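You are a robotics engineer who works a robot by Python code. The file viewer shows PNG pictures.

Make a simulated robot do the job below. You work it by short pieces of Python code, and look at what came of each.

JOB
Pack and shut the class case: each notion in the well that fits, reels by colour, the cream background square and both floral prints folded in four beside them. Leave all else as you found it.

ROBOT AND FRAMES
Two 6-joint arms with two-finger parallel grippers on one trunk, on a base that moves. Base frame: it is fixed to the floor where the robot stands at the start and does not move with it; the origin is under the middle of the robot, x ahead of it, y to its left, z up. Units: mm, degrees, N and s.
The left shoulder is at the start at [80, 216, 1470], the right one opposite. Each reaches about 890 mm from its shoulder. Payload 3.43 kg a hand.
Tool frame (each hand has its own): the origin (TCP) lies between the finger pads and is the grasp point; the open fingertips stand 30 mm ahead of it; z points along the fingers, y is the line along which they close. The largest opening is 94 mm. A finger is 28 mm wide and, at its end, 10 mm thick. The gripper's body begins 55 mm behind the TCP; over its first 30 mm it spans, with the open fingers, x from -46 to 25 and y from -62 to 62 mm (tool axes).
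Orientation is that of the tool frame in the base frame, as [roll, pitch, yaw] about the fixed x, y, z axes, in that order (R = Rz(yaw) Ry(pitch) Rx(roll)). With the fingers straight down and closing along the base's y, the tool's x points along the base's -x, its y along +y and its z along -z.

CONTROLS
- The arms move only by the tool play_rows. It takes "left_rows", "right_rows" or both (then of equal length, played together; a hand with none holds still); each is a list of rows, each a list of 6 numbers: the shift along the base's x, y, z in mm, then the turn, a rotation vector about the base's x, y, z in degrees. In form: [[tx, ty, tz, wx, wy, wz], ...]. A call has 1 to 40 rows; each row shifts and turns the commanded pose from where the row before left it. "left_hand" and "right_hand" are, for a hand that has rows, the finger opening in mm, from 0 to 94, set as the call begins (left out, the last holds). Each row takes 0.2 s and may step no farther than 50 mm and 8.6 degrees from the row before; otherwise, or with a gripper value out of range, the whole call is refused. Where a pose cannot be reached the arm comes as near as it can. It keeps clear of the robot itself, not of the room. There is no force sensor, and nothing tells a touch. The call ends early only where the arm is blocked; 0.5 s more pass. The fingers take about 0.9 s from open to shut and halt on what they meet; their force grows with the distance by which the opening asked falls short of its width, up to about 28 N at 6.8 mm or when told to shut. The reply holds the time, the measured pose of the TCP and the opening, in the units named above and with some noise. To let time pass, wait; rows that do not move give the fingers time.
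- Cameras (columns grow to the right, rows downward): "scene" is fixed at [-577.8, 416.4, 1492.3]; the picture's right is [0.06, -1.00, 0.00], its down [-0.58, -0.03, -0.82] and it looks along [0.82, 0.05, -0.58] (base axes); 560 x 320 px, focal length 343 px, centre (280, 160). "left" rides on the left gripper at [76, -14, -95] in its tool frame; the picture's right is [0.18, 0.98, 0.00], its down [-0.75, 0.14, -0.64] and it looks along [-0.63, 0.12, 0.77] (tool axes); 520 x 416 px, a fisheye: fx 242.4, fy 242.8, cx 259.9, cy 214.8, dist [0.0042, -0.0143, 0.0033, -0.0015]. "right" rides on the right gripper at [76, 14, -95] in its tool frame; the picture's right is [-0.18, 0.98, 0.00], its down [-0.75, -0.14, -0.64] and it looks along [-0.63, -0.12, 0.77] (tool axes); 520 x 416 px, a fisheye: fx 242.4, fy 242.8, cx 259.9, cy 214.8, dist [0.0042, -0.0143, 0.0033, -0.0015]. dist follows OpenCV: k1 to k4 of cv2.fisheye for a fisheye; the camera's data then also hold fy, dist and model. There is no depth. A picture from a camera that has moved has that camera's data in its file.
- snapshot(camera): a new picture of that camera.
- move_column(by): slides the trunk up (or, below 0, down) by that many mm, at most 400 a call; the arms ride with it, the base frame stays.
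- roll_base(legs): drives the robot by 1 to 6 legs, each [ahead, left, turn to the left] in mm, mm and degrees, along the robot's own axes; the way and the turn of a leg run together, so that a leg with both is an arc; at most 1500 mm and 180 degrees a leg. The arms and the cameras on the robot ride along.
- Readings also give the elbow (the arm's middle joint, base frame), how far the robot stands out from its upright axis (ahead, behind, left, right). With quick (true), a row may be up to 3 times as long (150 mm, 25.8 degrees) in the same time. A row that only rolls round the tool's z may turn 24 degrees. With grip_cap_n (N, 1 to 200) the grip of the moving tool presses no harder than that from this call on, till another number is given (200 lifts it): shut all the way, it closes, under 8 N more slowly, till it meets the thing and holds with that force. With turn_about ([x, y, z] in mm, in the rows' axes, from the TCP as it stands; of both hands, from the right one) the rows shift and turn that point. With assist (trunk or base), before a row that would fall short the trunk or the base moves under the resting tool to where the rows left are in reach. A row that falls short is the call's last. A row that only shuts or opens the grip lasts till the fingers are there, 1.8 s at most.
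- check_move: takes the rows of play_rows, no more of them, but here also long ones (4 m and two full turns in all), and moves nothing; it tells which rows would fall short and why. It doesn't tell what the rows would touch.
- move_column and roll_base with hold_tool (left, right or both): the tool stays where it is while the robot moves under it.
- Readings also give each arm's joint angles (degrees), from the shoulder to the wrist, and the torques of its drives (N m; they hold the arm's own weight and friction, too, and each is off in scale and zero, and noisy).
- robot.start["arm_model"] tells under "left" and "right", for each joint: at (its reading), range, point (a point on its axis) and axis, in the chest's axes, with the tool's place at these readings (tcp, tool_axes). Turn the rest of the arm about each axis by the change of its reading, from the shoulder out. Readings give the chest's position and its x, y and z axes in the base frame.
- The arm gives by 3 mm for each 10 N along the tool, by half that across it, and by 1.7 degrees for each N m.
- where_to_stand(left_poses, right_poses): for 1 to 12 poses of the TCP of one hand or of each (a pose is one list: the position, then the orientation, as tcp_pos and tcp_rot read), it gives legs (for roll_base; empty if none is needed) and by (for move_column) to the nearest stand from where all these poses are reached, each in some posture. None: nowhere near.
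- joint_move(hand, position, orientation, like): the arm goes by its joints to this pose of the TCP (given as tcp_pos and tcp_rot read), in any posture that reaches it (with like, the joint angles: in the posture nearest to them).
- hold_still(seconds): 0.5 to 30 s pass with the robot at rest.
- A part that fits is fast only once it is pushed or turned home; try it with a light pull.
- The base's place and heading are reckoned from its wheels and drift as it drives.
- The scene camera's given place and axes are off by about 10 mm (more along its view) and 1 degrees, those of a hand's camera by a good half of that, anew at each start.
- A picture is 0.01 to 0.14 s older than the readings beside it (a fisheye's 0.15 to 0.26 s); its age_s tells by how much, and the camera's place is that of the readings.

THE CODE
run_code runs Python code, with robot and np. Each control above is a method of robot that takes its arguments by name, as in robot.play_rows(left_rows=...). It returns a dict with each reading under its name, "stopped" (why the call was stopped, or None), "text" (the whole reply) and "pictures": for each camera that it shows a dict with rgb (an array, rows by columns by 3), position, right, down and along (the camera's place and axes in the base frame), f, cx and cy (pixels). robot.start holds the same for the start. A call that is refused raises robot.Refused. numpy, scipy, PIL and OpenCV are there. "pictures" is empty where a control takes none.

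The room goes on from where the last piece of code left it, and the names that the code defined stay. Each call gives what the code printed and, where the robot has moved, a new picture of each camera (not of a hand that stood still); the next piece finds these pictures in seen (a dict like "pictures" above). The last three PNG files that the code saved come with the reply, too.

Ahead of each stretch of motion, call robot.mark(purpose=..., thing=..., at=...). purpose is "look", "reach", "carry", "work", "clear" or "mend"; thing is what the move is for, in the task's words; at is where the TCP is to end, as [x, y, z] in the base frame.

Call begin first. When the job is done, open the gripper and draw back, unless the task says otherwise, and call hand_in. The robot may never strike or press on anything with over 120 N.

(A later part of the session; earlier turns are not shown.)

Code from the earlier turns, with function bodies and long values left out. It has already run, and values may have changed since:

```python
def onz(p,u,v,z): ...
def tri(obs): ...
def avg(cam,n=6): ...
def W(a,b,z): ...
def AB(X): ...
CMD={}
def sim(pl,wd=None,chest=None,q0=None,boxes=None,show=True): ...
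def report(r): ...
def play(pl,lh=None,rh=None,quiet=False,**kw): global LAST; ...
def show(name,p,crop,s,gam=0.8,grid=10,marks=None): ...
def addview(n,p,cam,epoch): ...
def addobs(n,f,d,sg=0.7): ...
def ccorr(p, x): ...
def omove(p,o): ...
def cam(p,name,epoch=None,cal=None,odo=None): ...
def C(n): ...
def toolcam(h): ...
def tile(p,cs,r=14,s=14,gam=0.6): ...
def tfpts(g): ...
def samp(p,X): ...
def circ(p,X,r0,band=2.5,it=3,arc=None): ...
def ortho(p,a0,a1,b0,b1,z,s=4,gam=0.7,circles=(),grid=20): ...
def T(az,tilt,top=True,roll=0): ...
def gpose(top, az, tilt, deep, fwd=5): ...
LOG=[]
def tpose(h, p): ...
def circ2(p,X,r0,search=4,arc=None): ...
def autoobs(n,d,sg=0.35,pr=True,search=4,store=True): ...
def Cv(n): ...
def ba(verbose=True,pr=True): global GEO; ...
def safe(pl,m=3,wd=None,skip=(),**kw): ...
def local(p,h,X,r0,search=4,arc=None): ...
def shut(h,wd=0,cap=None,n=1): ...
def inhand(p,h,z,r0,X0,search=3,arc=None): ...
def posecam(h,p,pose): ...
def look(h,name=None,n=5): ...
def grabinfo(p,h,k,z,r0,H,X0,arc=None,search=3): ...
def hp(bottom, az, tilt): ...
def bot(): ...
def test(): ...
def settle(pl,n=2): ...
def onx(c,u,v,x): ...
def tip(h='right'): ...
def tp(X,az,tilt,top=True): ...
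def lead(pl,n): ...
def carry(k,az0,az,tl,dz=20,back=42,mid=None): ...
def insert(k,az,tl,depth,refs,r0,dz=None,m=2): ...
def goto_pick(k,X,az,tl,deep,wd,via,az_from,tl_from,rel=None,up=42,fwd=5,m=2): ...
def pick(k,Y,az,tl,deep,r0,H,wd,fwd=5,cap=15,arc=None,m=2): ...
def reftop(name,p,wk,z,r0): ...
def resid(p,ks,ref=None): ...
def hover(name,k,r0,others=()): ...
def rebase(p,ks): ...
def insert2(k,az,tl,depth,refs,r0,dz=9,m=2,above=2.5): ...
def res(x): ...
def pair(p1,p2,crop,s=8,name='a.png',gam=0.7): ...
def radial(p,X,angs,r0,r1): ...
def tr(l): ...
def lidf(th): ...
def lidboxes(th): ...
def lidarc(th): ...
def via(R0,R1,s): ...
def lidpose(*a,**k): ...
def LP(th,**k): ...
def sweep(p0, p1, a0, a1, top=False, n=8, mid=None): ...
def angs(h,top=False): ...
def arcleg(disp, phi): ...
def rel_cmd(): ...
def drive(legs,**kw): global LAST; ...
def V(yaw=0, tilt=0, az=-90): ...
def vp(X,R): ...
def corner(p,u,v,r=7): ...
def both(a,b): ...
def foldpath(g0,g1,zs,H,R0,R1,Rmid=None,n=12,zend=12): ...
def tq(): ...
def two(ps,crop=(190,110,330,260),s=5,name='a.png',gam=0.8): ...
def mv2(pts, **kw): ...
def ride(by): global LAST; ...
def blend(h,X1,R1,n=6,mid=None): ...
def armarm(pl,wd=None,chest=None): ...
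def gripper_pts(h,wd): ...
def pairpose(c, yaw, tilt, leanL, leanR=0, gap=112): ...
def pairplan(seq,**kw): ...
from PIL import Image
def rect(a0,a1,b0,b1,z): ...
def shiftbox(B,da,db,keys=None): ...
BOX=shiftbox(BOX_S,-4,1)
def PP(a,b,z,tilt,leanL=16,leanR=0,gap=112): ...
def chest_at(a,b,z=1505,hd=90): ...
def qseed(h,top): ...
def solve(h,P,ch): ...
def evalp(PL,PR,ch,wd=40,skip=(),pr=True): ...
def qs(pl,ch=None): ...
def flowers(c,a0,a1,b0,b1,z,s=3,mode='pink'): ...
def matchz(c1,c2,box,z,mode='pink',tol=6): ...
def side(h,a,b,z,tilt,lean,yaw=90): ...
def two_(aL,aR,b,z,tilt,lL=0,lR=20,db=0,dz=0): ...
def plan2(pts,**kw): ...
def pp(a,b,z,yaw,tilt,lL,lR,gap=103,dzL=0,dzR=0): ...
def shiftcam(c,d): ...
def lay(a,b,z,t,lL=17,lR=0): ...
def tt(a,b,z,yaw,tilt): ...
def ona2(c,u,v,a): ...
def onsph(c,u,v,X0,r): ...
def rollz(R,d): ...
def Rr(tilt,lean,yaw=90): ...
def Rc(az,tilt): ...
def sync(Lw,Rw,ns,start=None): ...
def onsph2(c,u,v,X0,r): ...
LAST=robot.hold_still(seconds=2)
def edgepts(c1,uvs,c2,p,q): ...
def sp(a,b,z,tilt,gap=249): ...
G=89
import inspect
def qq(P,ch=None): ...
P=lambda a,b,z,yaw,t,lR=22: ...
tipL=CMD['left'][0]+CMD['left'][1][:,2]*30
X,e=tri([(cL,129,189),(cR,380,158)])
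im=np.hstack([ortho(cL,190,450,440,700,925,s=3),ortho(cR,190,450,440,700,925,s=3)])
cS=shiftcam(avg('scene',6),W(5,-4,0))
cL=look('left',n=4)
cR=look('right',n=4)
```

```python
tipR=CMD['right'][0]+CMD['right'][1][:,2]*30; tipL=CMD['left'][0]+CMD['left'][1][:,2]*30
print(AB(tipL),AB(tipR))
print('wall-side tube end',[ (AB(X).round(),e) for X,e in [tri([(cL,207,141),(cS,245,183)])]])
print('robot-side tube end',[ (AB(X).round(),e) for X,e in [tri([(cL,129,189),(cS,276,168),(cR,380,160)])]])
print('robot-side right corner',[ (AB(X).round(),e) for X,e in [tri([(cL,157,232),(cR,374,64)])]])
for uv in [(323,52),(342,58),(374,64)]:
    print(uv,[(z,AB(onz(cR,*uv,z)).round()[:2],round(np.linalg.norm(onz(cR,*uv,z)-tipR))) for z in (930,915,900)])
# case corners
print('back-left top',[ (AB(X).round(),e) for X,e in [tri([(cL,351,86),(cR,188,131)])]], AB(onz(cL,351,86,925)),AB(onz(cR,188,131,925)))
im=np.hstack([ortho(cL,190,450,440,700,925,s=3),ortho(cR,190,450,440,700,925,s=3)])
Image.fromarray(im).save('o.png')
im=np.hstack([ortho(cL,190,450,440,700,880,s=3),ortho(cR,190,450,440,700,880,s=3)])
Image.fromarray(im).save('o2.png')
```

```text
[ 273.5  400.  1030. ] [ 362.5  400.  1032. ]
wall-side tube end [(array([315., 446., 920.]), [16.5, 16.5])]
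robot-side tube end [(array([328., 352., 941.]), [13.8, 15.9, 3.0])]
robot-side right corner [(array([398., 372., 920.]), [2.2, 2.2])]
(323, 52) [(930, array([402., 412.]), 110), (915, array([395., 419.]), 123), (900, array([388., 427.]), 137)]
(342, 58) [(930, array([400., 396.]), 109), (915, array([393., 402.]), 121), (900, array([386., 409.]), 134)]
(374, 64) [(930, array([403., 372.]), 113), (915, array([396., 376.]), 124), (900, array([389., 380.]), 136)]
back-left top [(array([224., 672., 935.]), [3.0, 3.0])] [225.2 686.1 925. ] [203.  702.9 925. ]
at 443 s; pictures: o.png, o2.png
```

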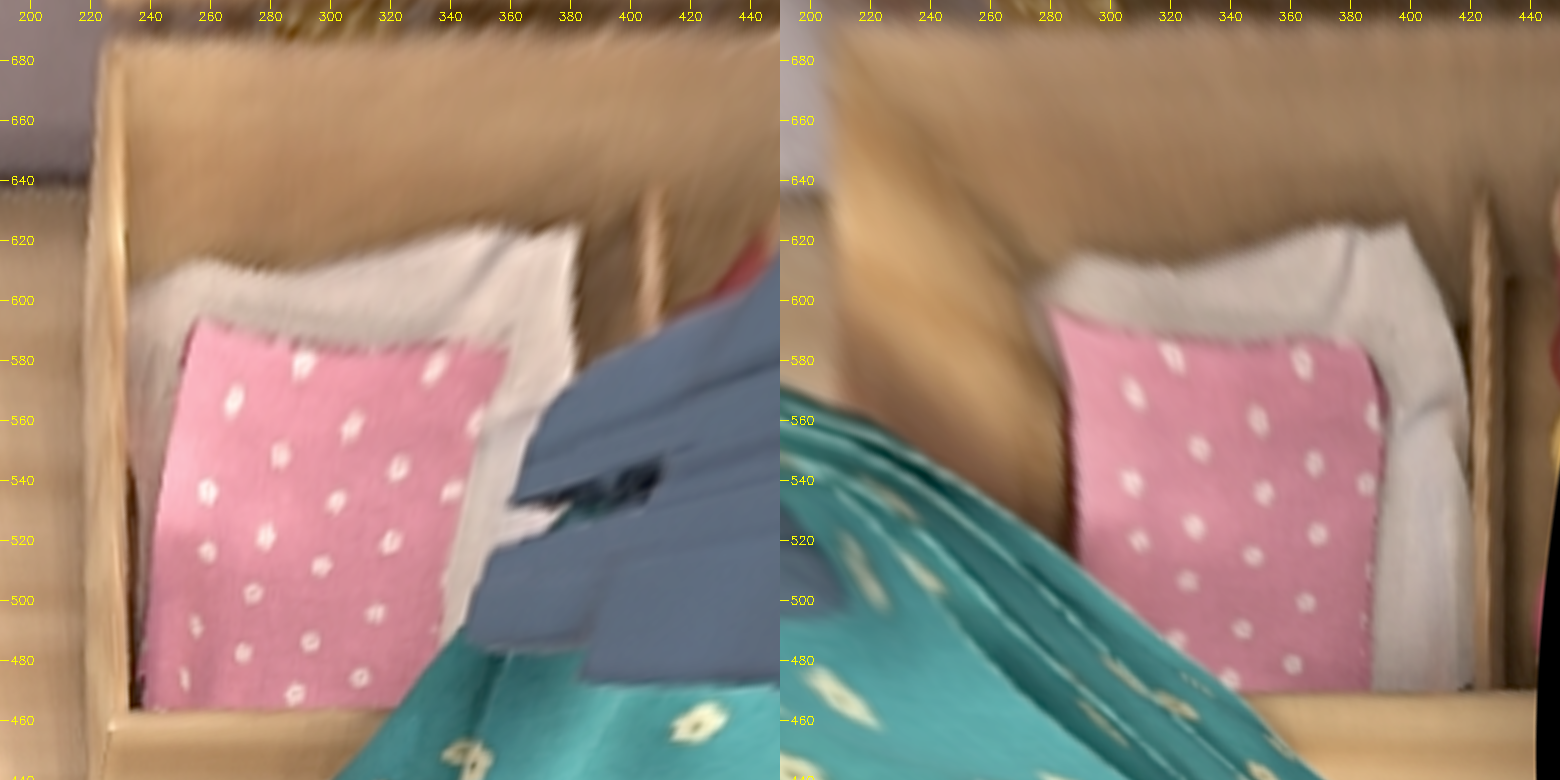

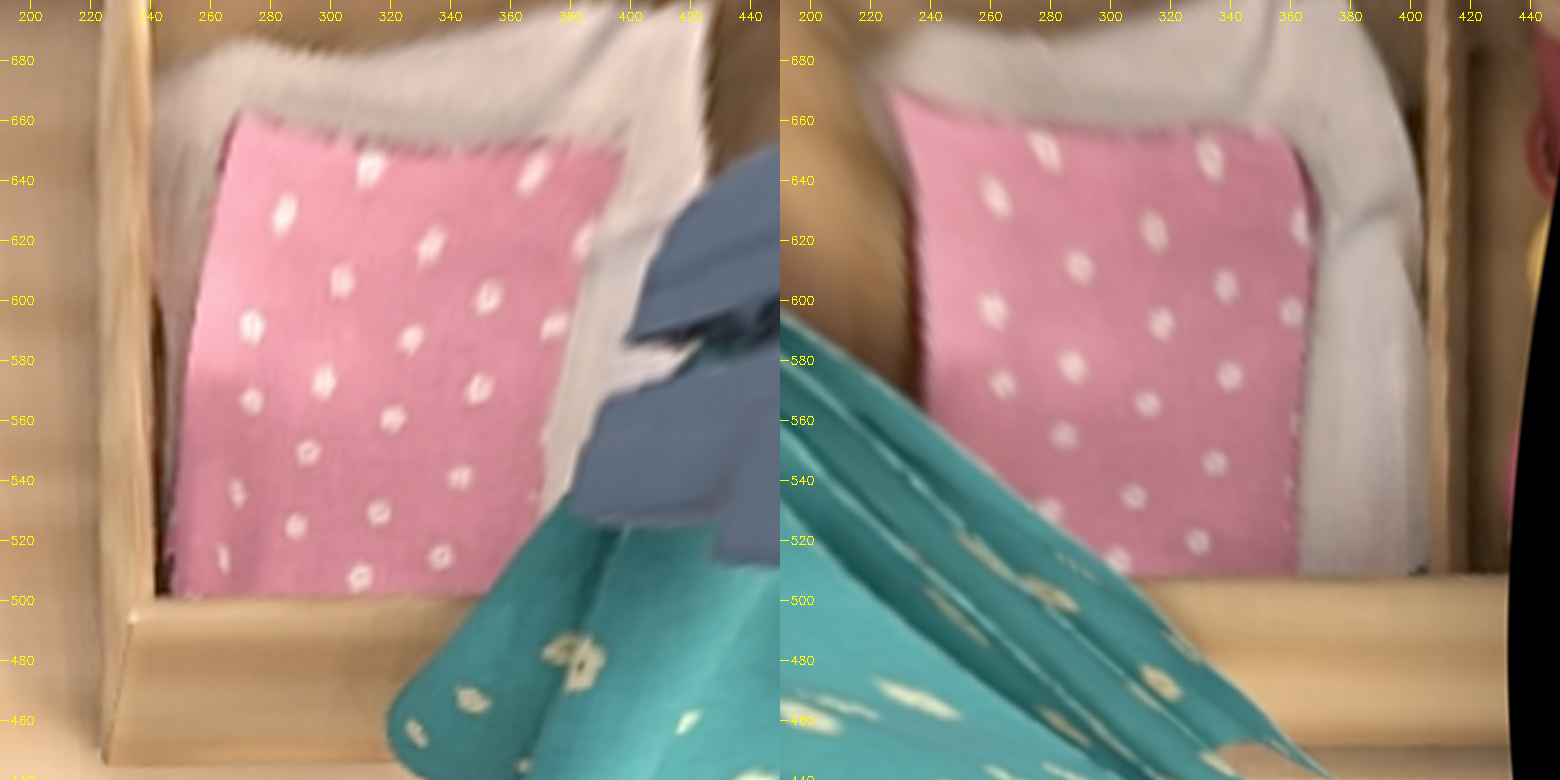

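```python
print(len(LOG))
for i,(h,t,R,m,c) in enumerate(LOG):
    if i>len(LOG)-130 and h=='left': print(i,AB(c[0]).round(),(AB(t-c[0])).round(1))
```

```text
138
38 [ 161.  689. 1056.] [-0.6 -0.7  0.8]
40 [216. 542. 955.] [-1.7 -0.6 -0.8]
45 [ 213.  701. 1054.] [ 0.4 -0.5  0.2]
50 [762. 179. 948.] [ 0.3 -2.9 -0.2]
52 [1112.  179.  935.] [-0.2 -2.1 -1.5]
54 [1129.  181.  893.] [-0.3 -2.7 -1.1]
56 [1129.  181.  888.] [ 0.4 -3.   3. ]
58 [1129.  181.  888.] [-0.8 -1.2  3.1]
60 [879. 194. 972.] [ 0.3 -0.7 -0.4]
62 [817. 200. 898.] [-1.3 -2.5 -1.3]
64 [801. 205. 910.] [ 0.9 -3.4  0.2]
66 [846. 161. 972.] [-1.  -2.1 -1.1]
68 [827.  46. 916.] [-1.5 -1.6 -0.2]
70 [827.  46. 890.] [-1.5 -2.8  4.2]
72 [827.  46. 938.] [-0.5  0.3 -0.7]
74 [ 785.   65. 1088.] [-1.3 -0.4 -1.8]
76 [ 248.  348. 1088.] [ 0.2 -1.8 -1.5]
78 [273. 552. 966.] [ 0.5 -3.1 -0.2]
80 [ 258.  515. 1009.] [ 1.7 -1.2 -0.2]
82 [  36.  592. 1286.] [ 0.1  0.5 -1.8]
84 [  28.  651. 1380.] [-0.7  2.6 -2.6]
85 [  37.  460. 1297.] [-1.4  2.1 -1. ]
87 [ 159.  471. 1280.] [-0.9  1.9  0.1]
89 [ 249.  369. 1348.] [ 1.9  2.  -1.1]
90 [ 266.  383. 1053.] [ 0.   1.8 -1.3]
92 [ 258.  510. 1011.] [-1.7  2.2  0.6]
94 [ 322.  595. 1287.] [-2.1  4.8 -2.8]
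96 [ 459.  593. 1287.] [-2.6  5.9 -2.6]
98 [ 448.  589. 1305.] [-3.9  6.  -2.3]
100 [ 297.  379. 1350.] [-2.4  5.2 -2.7]
103 [ 297.  379. 1350.] [-2.4  5.2 -2.7]
105 [ 315.  476. 1529.] [-2.7  5.3 -2.3]
111 [ 296.  434. 1375.] [-3.3  3.9 -2.7]
113 [ 220.  351. 1000.] [-3.4  4.5 -2.8]
114 [ 293.  304. 1015.] [-3.8  4.  -2.9]
116 [ 353.  304. 1003.] [-2.7  4.4 -3.9]
117 [ 353.  304. 1003.] [-2.7  4.4 -3.9]
119 [366. 301. 997.] [-2.4  3.3 -4.1]
121 [ 258.  367. 1214.] [-2.3  4.3 -3.9]
123 [ 334.  672. 1278.] [-3.4  5.3 -2.9]
125 [ 334.  514. 1288.] [-3.1  3.7 -3.8]
127 [ 334.  471. 1315.] [-3.1  4.5 -2.5]
128 [ 460.  596. 1292.] [-1.1  4.  -3.9]
130 [ 453.  588. 1305.] [-3.   5.1 -3.5]
132 [ 302.  378. 1354.] [-1.9  3.7 -4. ]
134 [ 274.  380. 1152.] [-1.5  5.4 -3.3]
136 [ 274.  380. 1052.] [-1.8  4.9 -3.8]
at 443 s; pictures: none, as the robot has not moved
```

```python
BOX_T=dict(BOX)
for k in list(BOX):
    if k not in ('upper','wall','table'):
        v=BOX[k]; BOX[k]=((v[0][0]+2,v[0][1]+2),v[1],(v[2][0]+4,v[2][1]+4))
Y=lambda a,b,z,t,lR=18: pp(a,b,z,90,t,0,lR,G,0,2)
pts=[Y(313,432,1010,42,19),Y(310,468,996,42),Y(309,513,964,41),Y(309,553,935,39),Y(309,588,913,37),Y(309,607,903,36)]
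pl=plan2(pts,v=16,w=4)
safe(pl); print(min(armarm(pl))); print(len(pl['left'])); _=sim(pl)
```

```text
left 18 rows ik 0.0 min [-27.   3.  63. -19. -88. -70.] max [-14.  30. 124. -11. -59. -67.] {}
right 18 rows ik 0.0 min [-20.   2.  55.   7. -80. -89.] max [-15.  34. 122.  14. -52. -79.] {}
(26, 'grip', 121, 'grip', 132)
18
left 18 rows ikerr 0.0 end [-14.   30.4  63.  -11.5 -59.2 -70.2] 
   min [-27.   3.  63. -19. -88. -70.] max [-14.  30. 124. -11. -59. -67.] maxstep 5.0 
   {'lower': (33, 'grip', 17), 'upper': (50, 'ball', 12), 'cf': (34, 'grip', 13), 'cl': (21, 'grip', 17), 'cb': (60, 'grip', 17), 'lid0': (74, 'grip', 17)}
right 18 rows ikerr 0.0 end [-14.7  34.2  55.2  13.8 -51.8 -88.9] 
   min [-20.   2.  55.   7. -80. -89.] max [-15.  34. 122.  14. -52. -79.] maxstep 6.0 
   {'lower': (32, 'grip', 17), 'upper': (53, 'ball', 11), 'cf': (31, 'grip', 13), 'cb': (57, 'grip', 17), 'div': (35, 'grip', 17), 'block': (56, 'grip', 17), 'lid0': (71, 'grip', 17), 'notions': (30, 'grip', 17)}
   arm-arm 26
at 443 s; pictures: none, as the robot has not moved
```

```python
play(pl)
cS=shiftcam(avg('scene',6),W(5,-4,0)); cL=look('left',n=4); cR=look('right',n=4)
show('s.png',cS,(140,110,300,250),6,gam=0.7,grid=20)
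show('l.png',cL,(0,0,520,416),2,gam=0.7,grid=20)
show('r.png',cR,(0,0,520,416),2,gam=0.7,grid=20)
```

```text
left ab [262.5 594.3 923.7] err [-2.   4.9 -3.6] 0.5 deg w 1.8 q [-13.6  31.4  61.  -10.8 -58.  -70.6]
right ab [361.7 592.5 923.3] err [-1.1  2.3 -4.8] 0.3 deg w 2.3 q [-14.7  35.   53.   14.4 -50.4 -89.7]
t 447.1 stopped None chest z 1404.5
 cam-tool err [-1.03  3.71 -4.49] [-0.2  -0.43 -0.18]
 cam-tool err [-0.83  3.87 -5.44] [0.11 0.04 0.16]
at 447 s; pictures: scene, right, left, s.png, l.png, r.png
```

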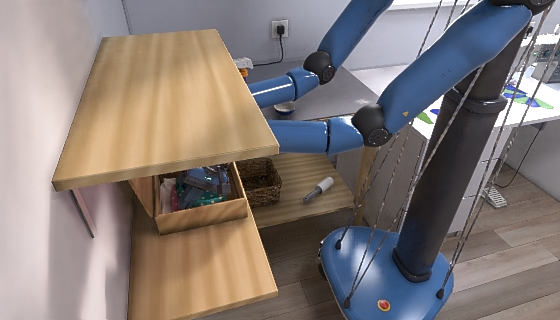

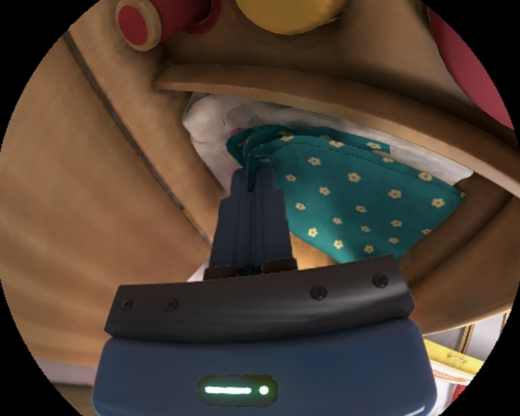

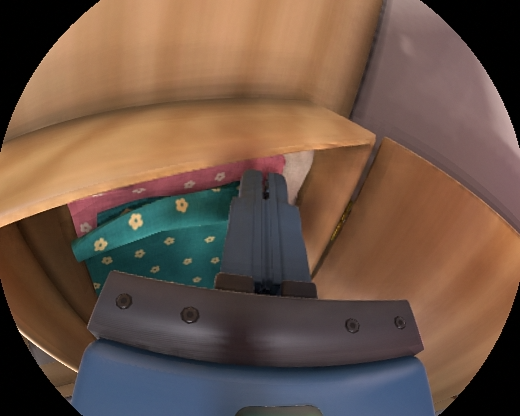

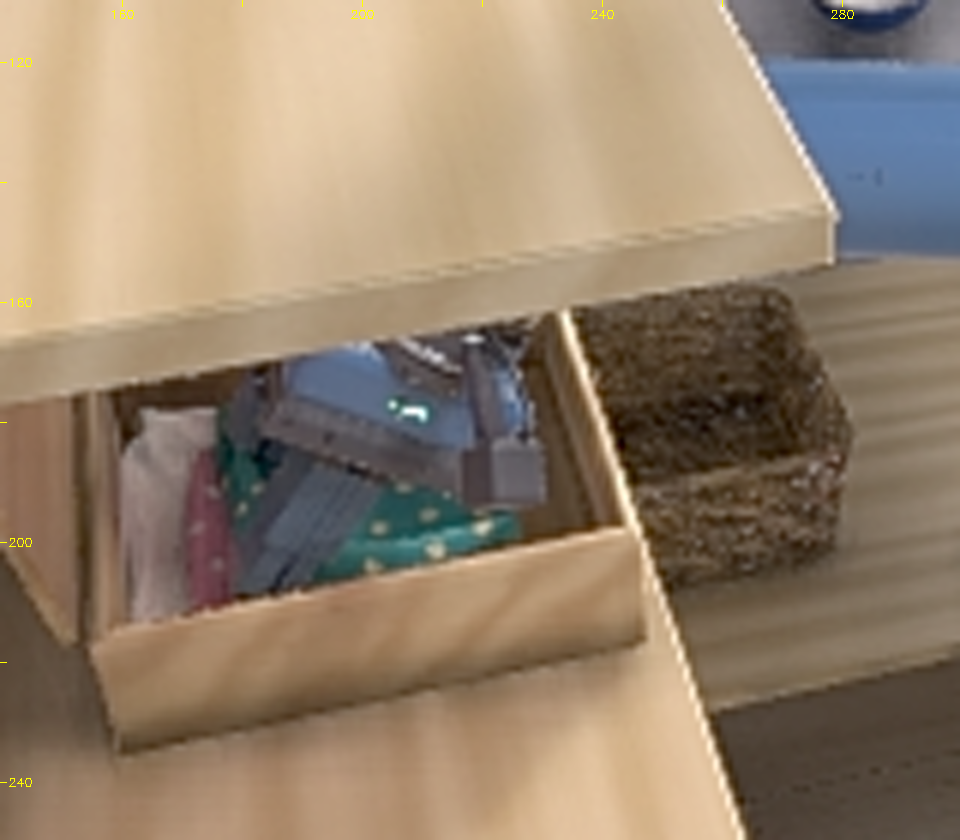

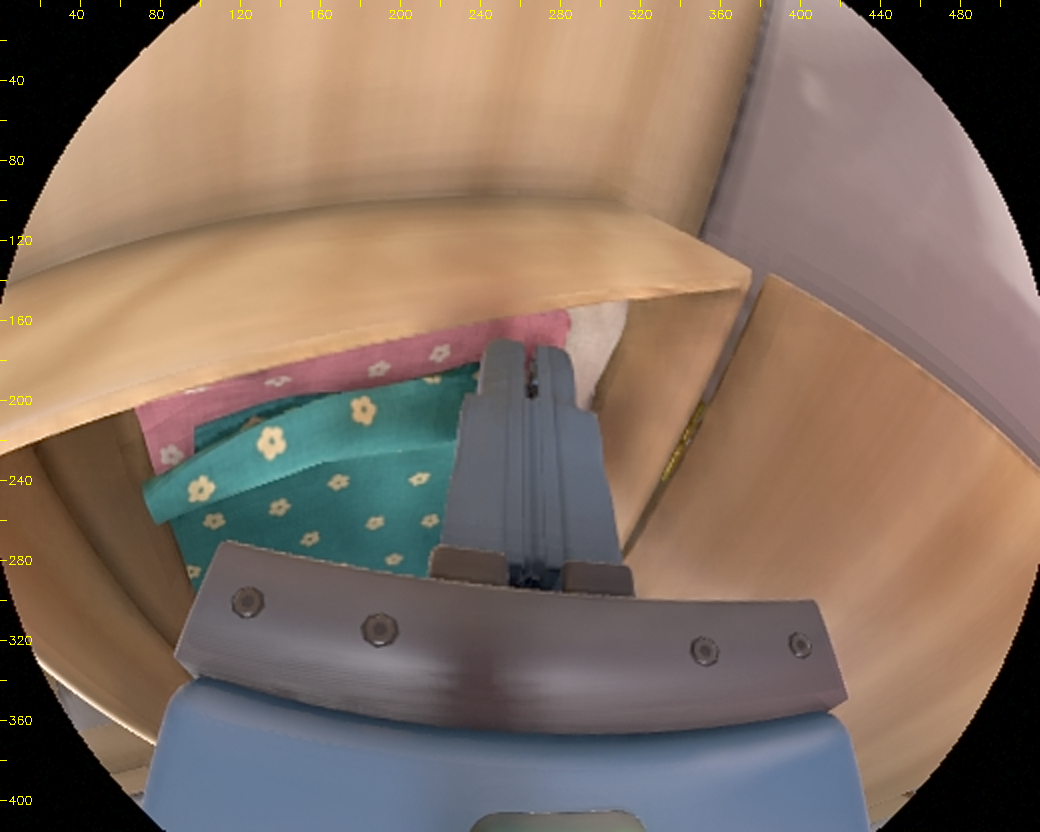

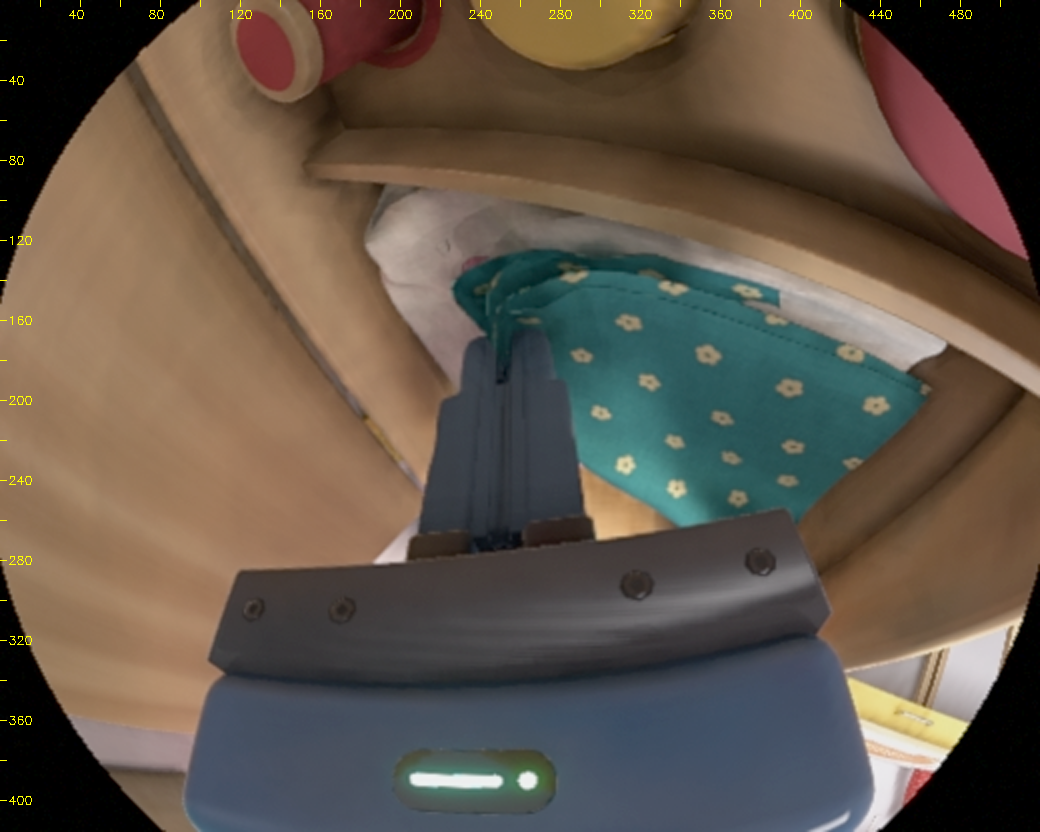

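```python
for z in (878,885,892):
    print(z,'R lower hem',AB(onz(cR,389,146,z)).round(),'R upper hem',AB(onz(cR,462,194,z)).round(),'L lower hem',AB(onz(cL,98,213,z)).round(),'L upper tube end',AB(onz(cL,72,243,z)).round(),'pink corner',AB(onz(cL,68,204,z)).round(), 'loop',AB(onz(cR,227,146,z)).round())
show('r.png',cR,(200,100,480,280),4,gam=0.6,grid=20)
show('l.png',cL,(50,140,300,310),4,gam=0.6,grid=20)
im=np.hstack([ortho(cL,210,430,450,690,886,s=3),ortho(cR,210,430,450,690,886,s=3)])
Image.fromarray(im).save('o.png')
```

```text
878 R lower hem [385. 543. 878.] R upper hem [375. 497. 878.] L lower hem [278. 513. 878.] L upper tube end [294. 490. 878.] pink corner [266. 497. 878.] loop [341. 659. 878.]
885 R lower hem [391. 542. 885.] R upper hem [382. 500. 885.] L lower hem [273. 514. 885.] L upper tube end [287. 492. 885.] pink corner [262. 499. 885.] loop [350. 650. 885.]
892 R lower hem [397. 542. 892.] R upper hem [388. 503. 892.] L lower hem [267. 514. 892.] L upper tube end [281. 494. 892.] pink corner [257. 500. 892.] loop [359. 641. 892.]
at 447 s; pictures: r.png, l.png, o.png
```

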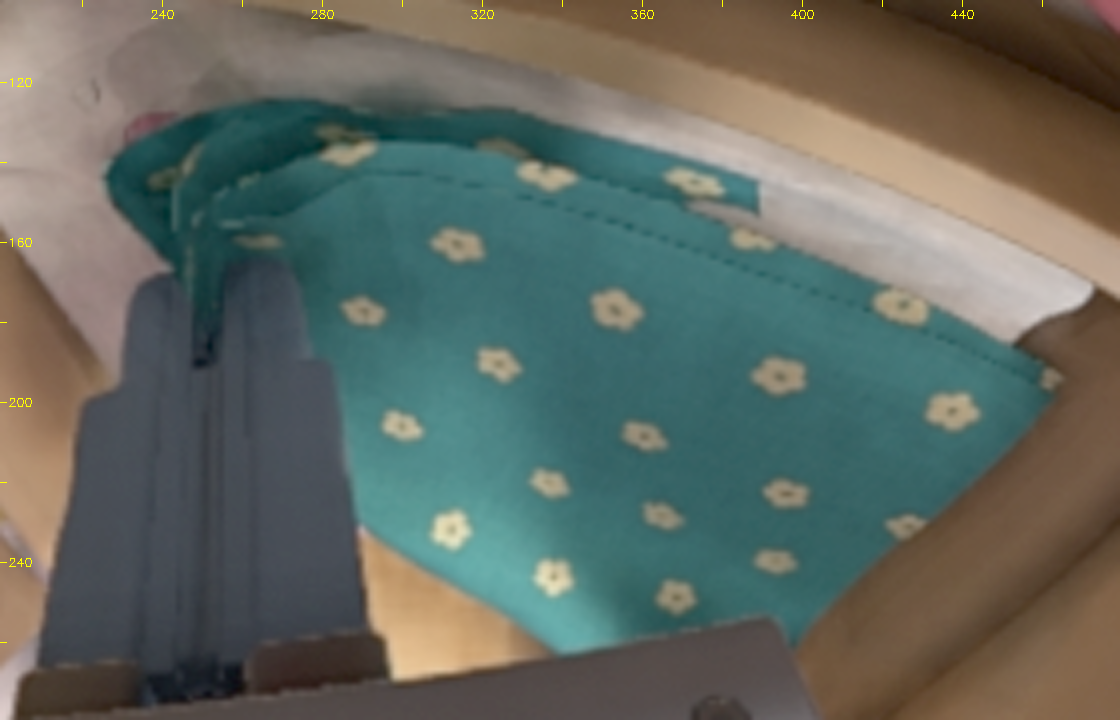

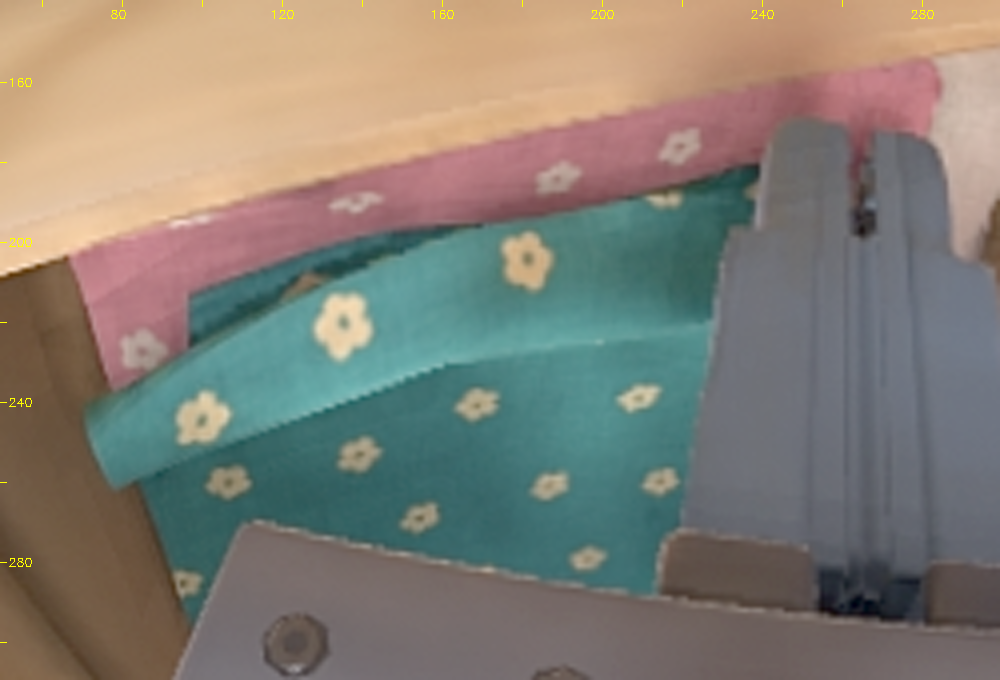

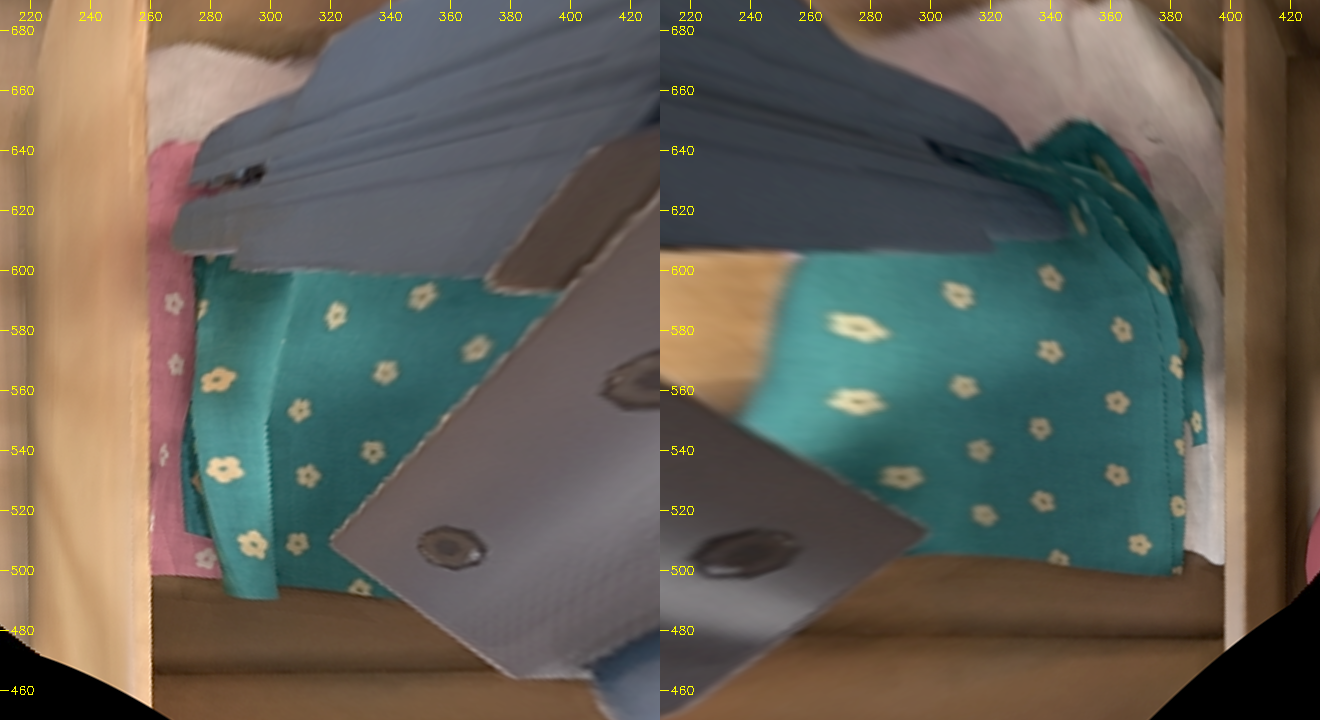

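```python
pts=[Y(308,620,906,33),pp(308,636,908,92,29,0,18,G,0,2)]
pl=plan2(pts,v=8,w=3)
safe(pl); print(min(armarm(pl))); print(len(pl['left'])); _=sim(pl)
```

```text
left 7 rows ik 0.0 min [-14.  31.  47. -11. -61. -71.] max [-13.  42.  62. -10. -59. -70.] {}
right 7 rows ik 0.0 min [-15.  35.  30.  14. -52. -94.] max [-13.  50.  54.  18. -50. -89.] {}
(26, 'grip', 121, 'grip', 132)
7
left 7 rows ikerr 0.0 end [-12.9  41.7  46.8  -9.7 -61.  -69.7] 
   min [-14.  31.  47. -11. -61. -71.] max [-13.  42.  62. -10. -59. -70.] maxstep 4.0 
   {'lower': (34, 'grip', 0), 'upper': (44, 'fore', 6), 'cf': (51, 'grip', 0), 'cl': (21, 'grip', 0), 'cb': (31, 'grip', 6), 'lid0': (44, 'grip', 6), 'lid1': (55, 'grip', 6), 'lid2': (58, 'grip', 6), 'lid3': (57, 'grip', 6), 'lid4': (60, 'grip', 6), 'lid5': (65, 'grip', 6), 'lid6': (73, 'grip', 6)}
right 7 rows ikerr 0.0 end [-13.4  49.7  29.9  18.  -50.  -94.2] 
   min [-15.  35.  30.  14. -52. -94.] max [-13.  50.  54.  18. -50. -89.] maxstep 6.0 
   {'lower': (32, 'grip', 0), 'upper': (36, 'fore', 6), 'cf': (52, 'grip', 0), 'cb': (26, 'grip', 6), 'div': (36, 'grip', 0), 'block': (57, 'grip', 0), 'lid0': (40, 'grip', 6), 'lid1': (49, 'grip', 6), 'lid2': (47, 'grip', 6), 'lid3': (48, 'grip', 6), 'lid4': (52, 'grip', 6), 'lid5': (59, 'grip', 6), 'lid6': (70, 'grip', 6), 'notions': (31, 'grip', 0)}
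   arm-arm 26
at 447 s; pictures: none, as the robot has not moved
```

```python
robot.mark(purpose='carry',thing='teal floral print folded in four',at=[float(x) for x in W(308,620,932)])
pts=[Y(308,620,906,33),pp(308,634,908,92,30,0,18,G,0,2)]
pl=plan2(pts,v=8,w=3); safe(pl); play(pl)
cS=shiftcam(avg('scene',6),W(5,-4,0)); cL=look('left',n=4); cR=look('right',n=4)
show('r.png',cR,(140,60,500,300),3,gam=0.6,grid=20)
show('l.png',cL,(30,100,400,310),3,gam=0.6,grid=20)
im=np.hstack([ortho(cL,210,430,450,690,886,s=3),ortho(cR,210,430,450,690,886,s=3)])
Image.fromarray(im).save('o.png')
```

```text
left 7 rows ik 0.0 min [-14.  31.  49. -11. -61. -71.] max [-13.  40.  62. -10. -59. -69.] {}
right 7 rows ik 0.0 min [-15.  35.  34.  14. -52. -94.] max [-13.  48.  54.  18. -51. -89.] {}
left ab [263.  622.2 931.7] err [-1.1  4.8 -2.3] 0.4 deg w 1.8 q [-12.7  41.5  46.2  -9.9 -59.3 -69.7]
right ab [361.5 626.4 929.1] err [-0.7  4.8 -5.6] 0.4 deg w 2.3 q [-13.6  49.3  29.4  18.4 -47.6 -94.7]
t 449.0 stopped None chest z 1404.5
 cam-tool err [-1.69  3.17 -3.83] [-0.09 -0.2  -0.23]
 cam-tool err [-2.92  2.36 -4.97] [ 0.38  0.18 -0.13]
at 449 s; pictures: scene, right, left, r.png, l.png, o.png
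```

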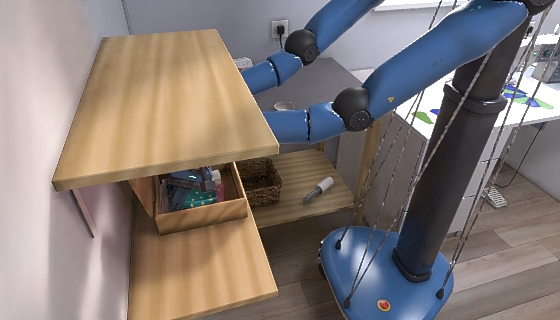

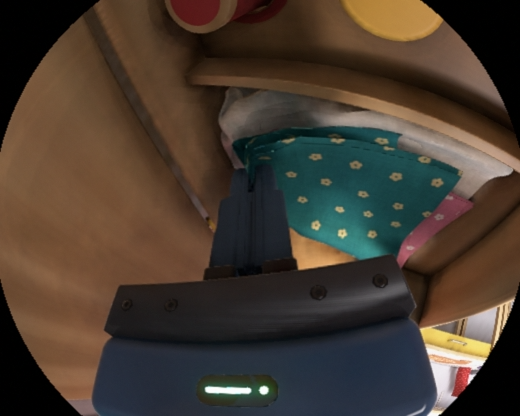

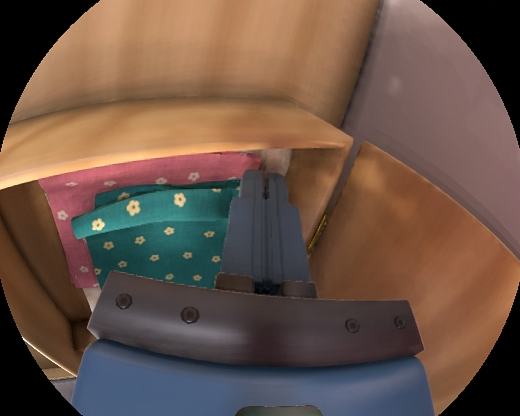

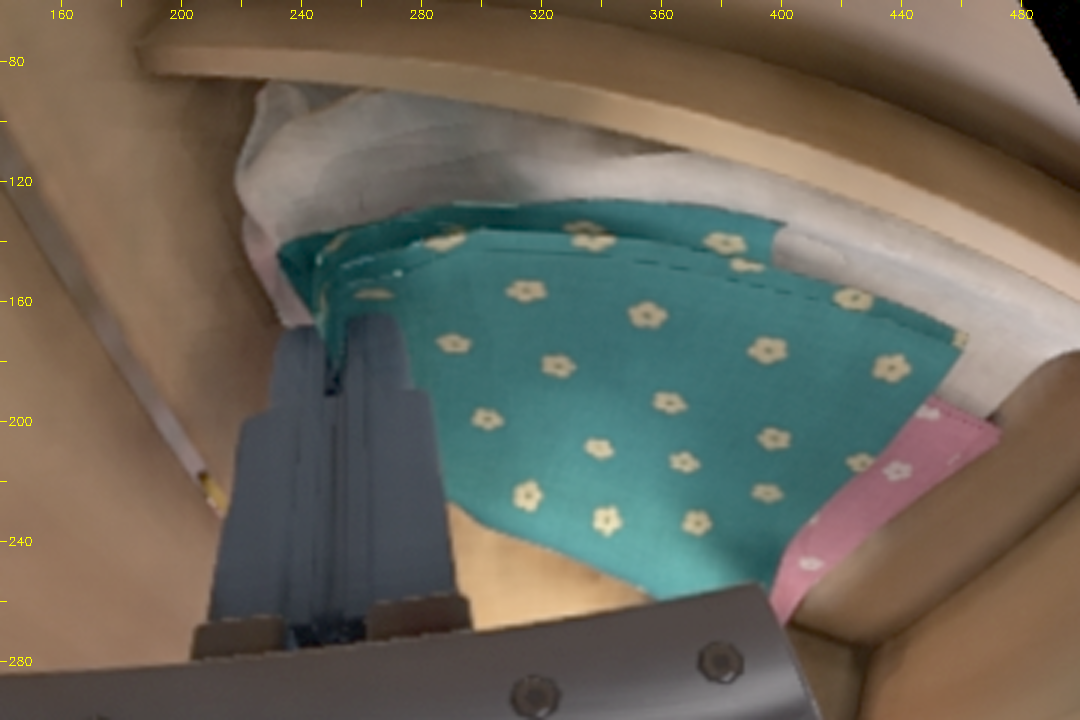

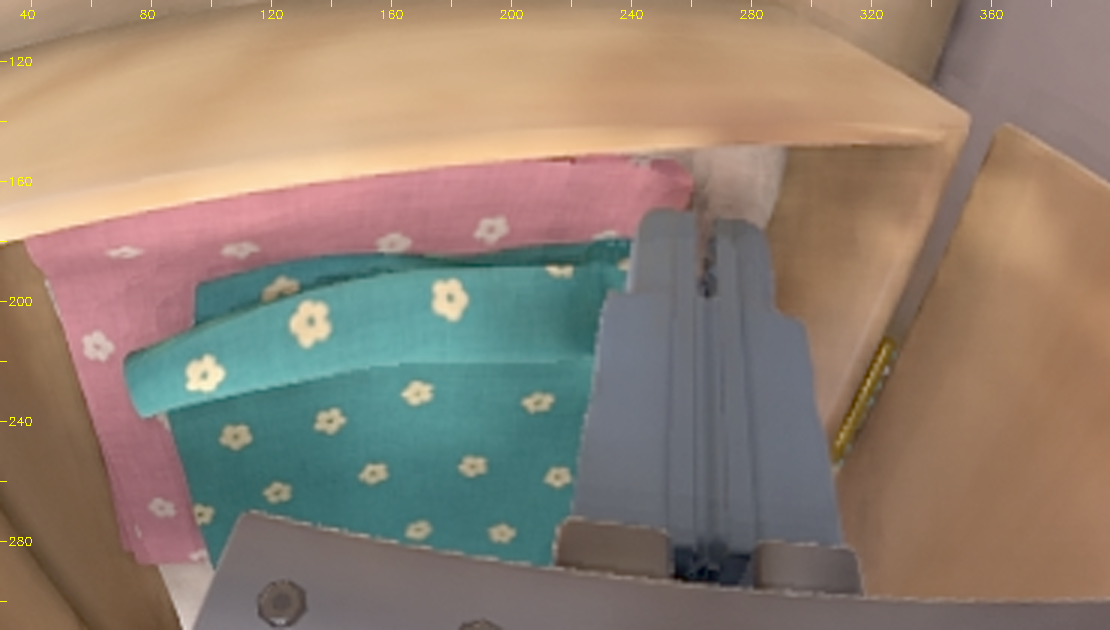

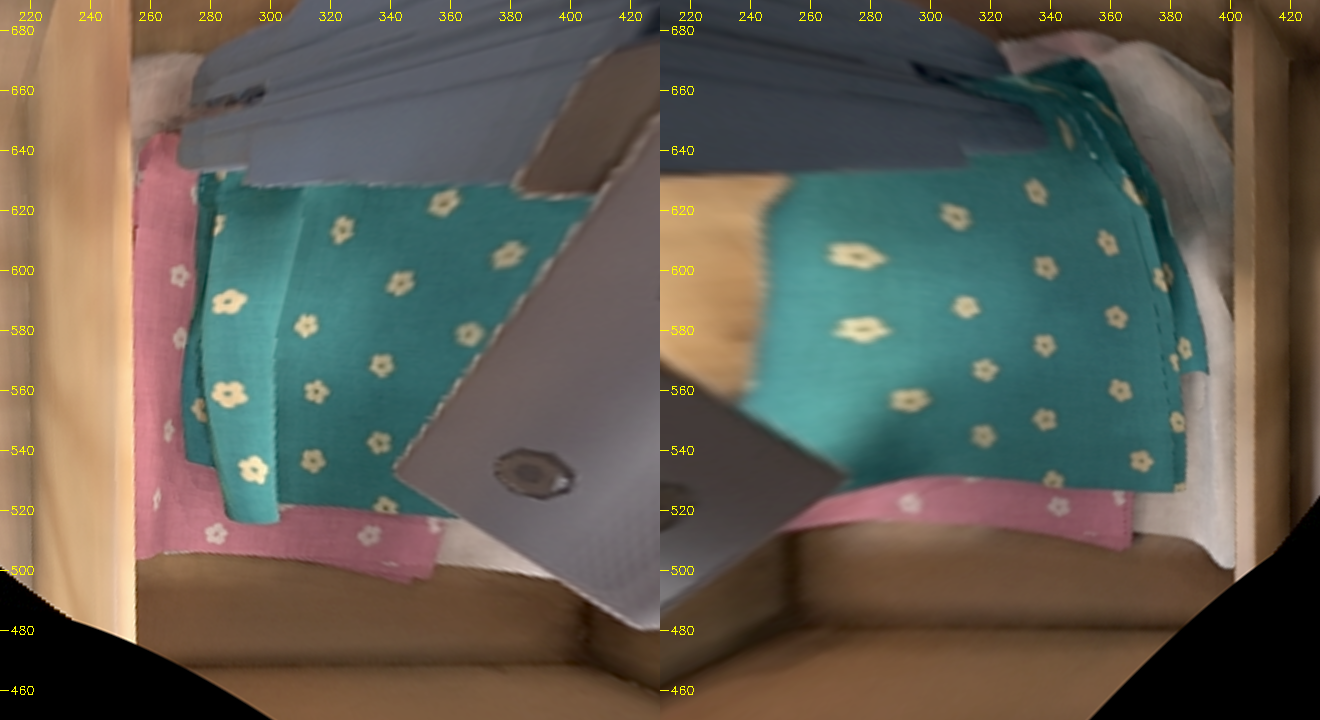

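```python
Y2=lambda a,b,z,t,yaw=92: pp(a,b,z,yaw,t,0,18,G,0,2)
pts=[Y2(308,638,918,32),Y2(308,636,938,37),Y2(308,595,965,42,91),Y2(308,530,992,44,90)]
pl=plan2(pts,v=16,w=4)
safe(pl,wd={'left':15,'right':15}); print(min(armarm(pl,wd={'left':15,'right':15}))); print(len(pl['left'])); _=sim(pl,wd={'left':15,'right':15})
```

```text
left 12 rows ik 0.0 min [-18.  15.  50. -15. -73. -70.] max [-13.  40.  99. -10. -61. -69.] {}
right 12 rows ik 0.0 min [-17.  18.  36.   8. -66. -94.] max [-13.  47.  94.  17. -51. -83.] {}
(26, 'grip', 121, 'grip', 132)
12
left 12 rows ikerr 0.0 end [-17.8  15.5  98.6 -14.9 -72.6 -70.2] 
   min [-18.  15.  50. -15. -73. -70.] max [-13.  40.  99. -10. -61. -69.] maxstep 6.0 
   {'lower': (39, 'grip', 0), 'upper': (19, 'ball', 6), 'cf': (70, 'grip', 11), 'cl': (26, 'grip', 0), 'cb': (25, 'grip', 1), 'lid0': (35, 'grip', 1), 'lid1': (41, 'grip', 1), 'lid2': (47, 'grip', 2), 'lid3': (57, 'grip', 2), 'lid4': (64, 'grip', 0), 'lid5': (68, 'grip', 0), 'lid6': (74, 'grip', 1)}
right 12 rows ikerr 0.0 end [-17.5  17.6  94.3   8.3 -65.8 -82.9] 
   min [-17.  18.  36.   8. -66. -94.] max [-13.  47.  94.  17. -51. -83.] maxstep 9.0 
   {'lower': (38, 'grip', 0), 'upper': (23, 'ball', 6), 'cf': (71, 'grip', 6), 'cb': (19, 'grip', 1), 'div': (45, 'grip', 0), 'block': (61, 'grip', 0), 'lid0': (30, 'grip', 1), 'lid1': (35, 'grip', 2), 'lid2': (42, 'grip', 2), 'lid3': (51, 'grip', 0), 'lid4': (55, 'grip', 0), 'lid5': (60, 'grip', 0), 'lid6': (67, 'grip', 1), 'lid7': (78, 'grip', 1), 'notions': (38, 'grip', 0)}
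   arm-arm 26
at 449 s; pictures: none, as the robot has not moved
```

```python
robot.mark(purpose='clear',thing='teal floral print folded in four',at=[float(x) for x in W(308,615,962)])
pl=plan2(pts[:2],v=10,w=3)
pl={h:[CMD[h]]*2+v for h,v in pl.items()}
safe(pl,wd={'left':15,'right':15}); play(pl,lh=15,rh=15)
cS=shiftcam(avg('scene',6),W(5,-4,0)); cL=look('left',n=4); cR=look('right',n=4)
show('r.png',cR,(140,40,500,300),3,gam=0.6,grid=20)
show('l.png',cL,(30,80,400,310),3,gam=0.6,grid=20)
im=np.hstack([ortho(cL,210,430,450,690,890,s=3),ortho(cR,210,430,450,690,890,s=3)])
Image.fromarray(im).save('o.png')
```

```text
left 7 rows ik 0.0 min [-14.  35.  49. -13. -61. -69.] max [-13.  40.  61. -10. -61. -69.] {}
right 7 rows ik 0.0 min [-14.  40.  34.  16. -53. -94.] max [-13.  47.  51.  18. -51. -92.] {}
left ab [262.2 620.8 959.1] err [-1.9  4.4 -2.9] 0.5 deg w 15.0 q [-13.3  36.3  58.4 -12.3 -59.9 -69.2]
right ab [361.3 625.2 958.5] err [-1.   4.5 -4.3] 0.3 deg w 15.3 q [-13.8  41.5  47.5  16.  -51.3 -92.7]
t 451.3 stopped None chest z 1405.0
 cam-tool err [-2.72  4.83 -2.03] [-0.27  0.12 -0.38]
 cam-tool err [-1.92  5.1  -4.06] [-0.16  0.05 -0.15]
at 451 s; pictures: scene, right, left, r.png, l.png, o.png
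```

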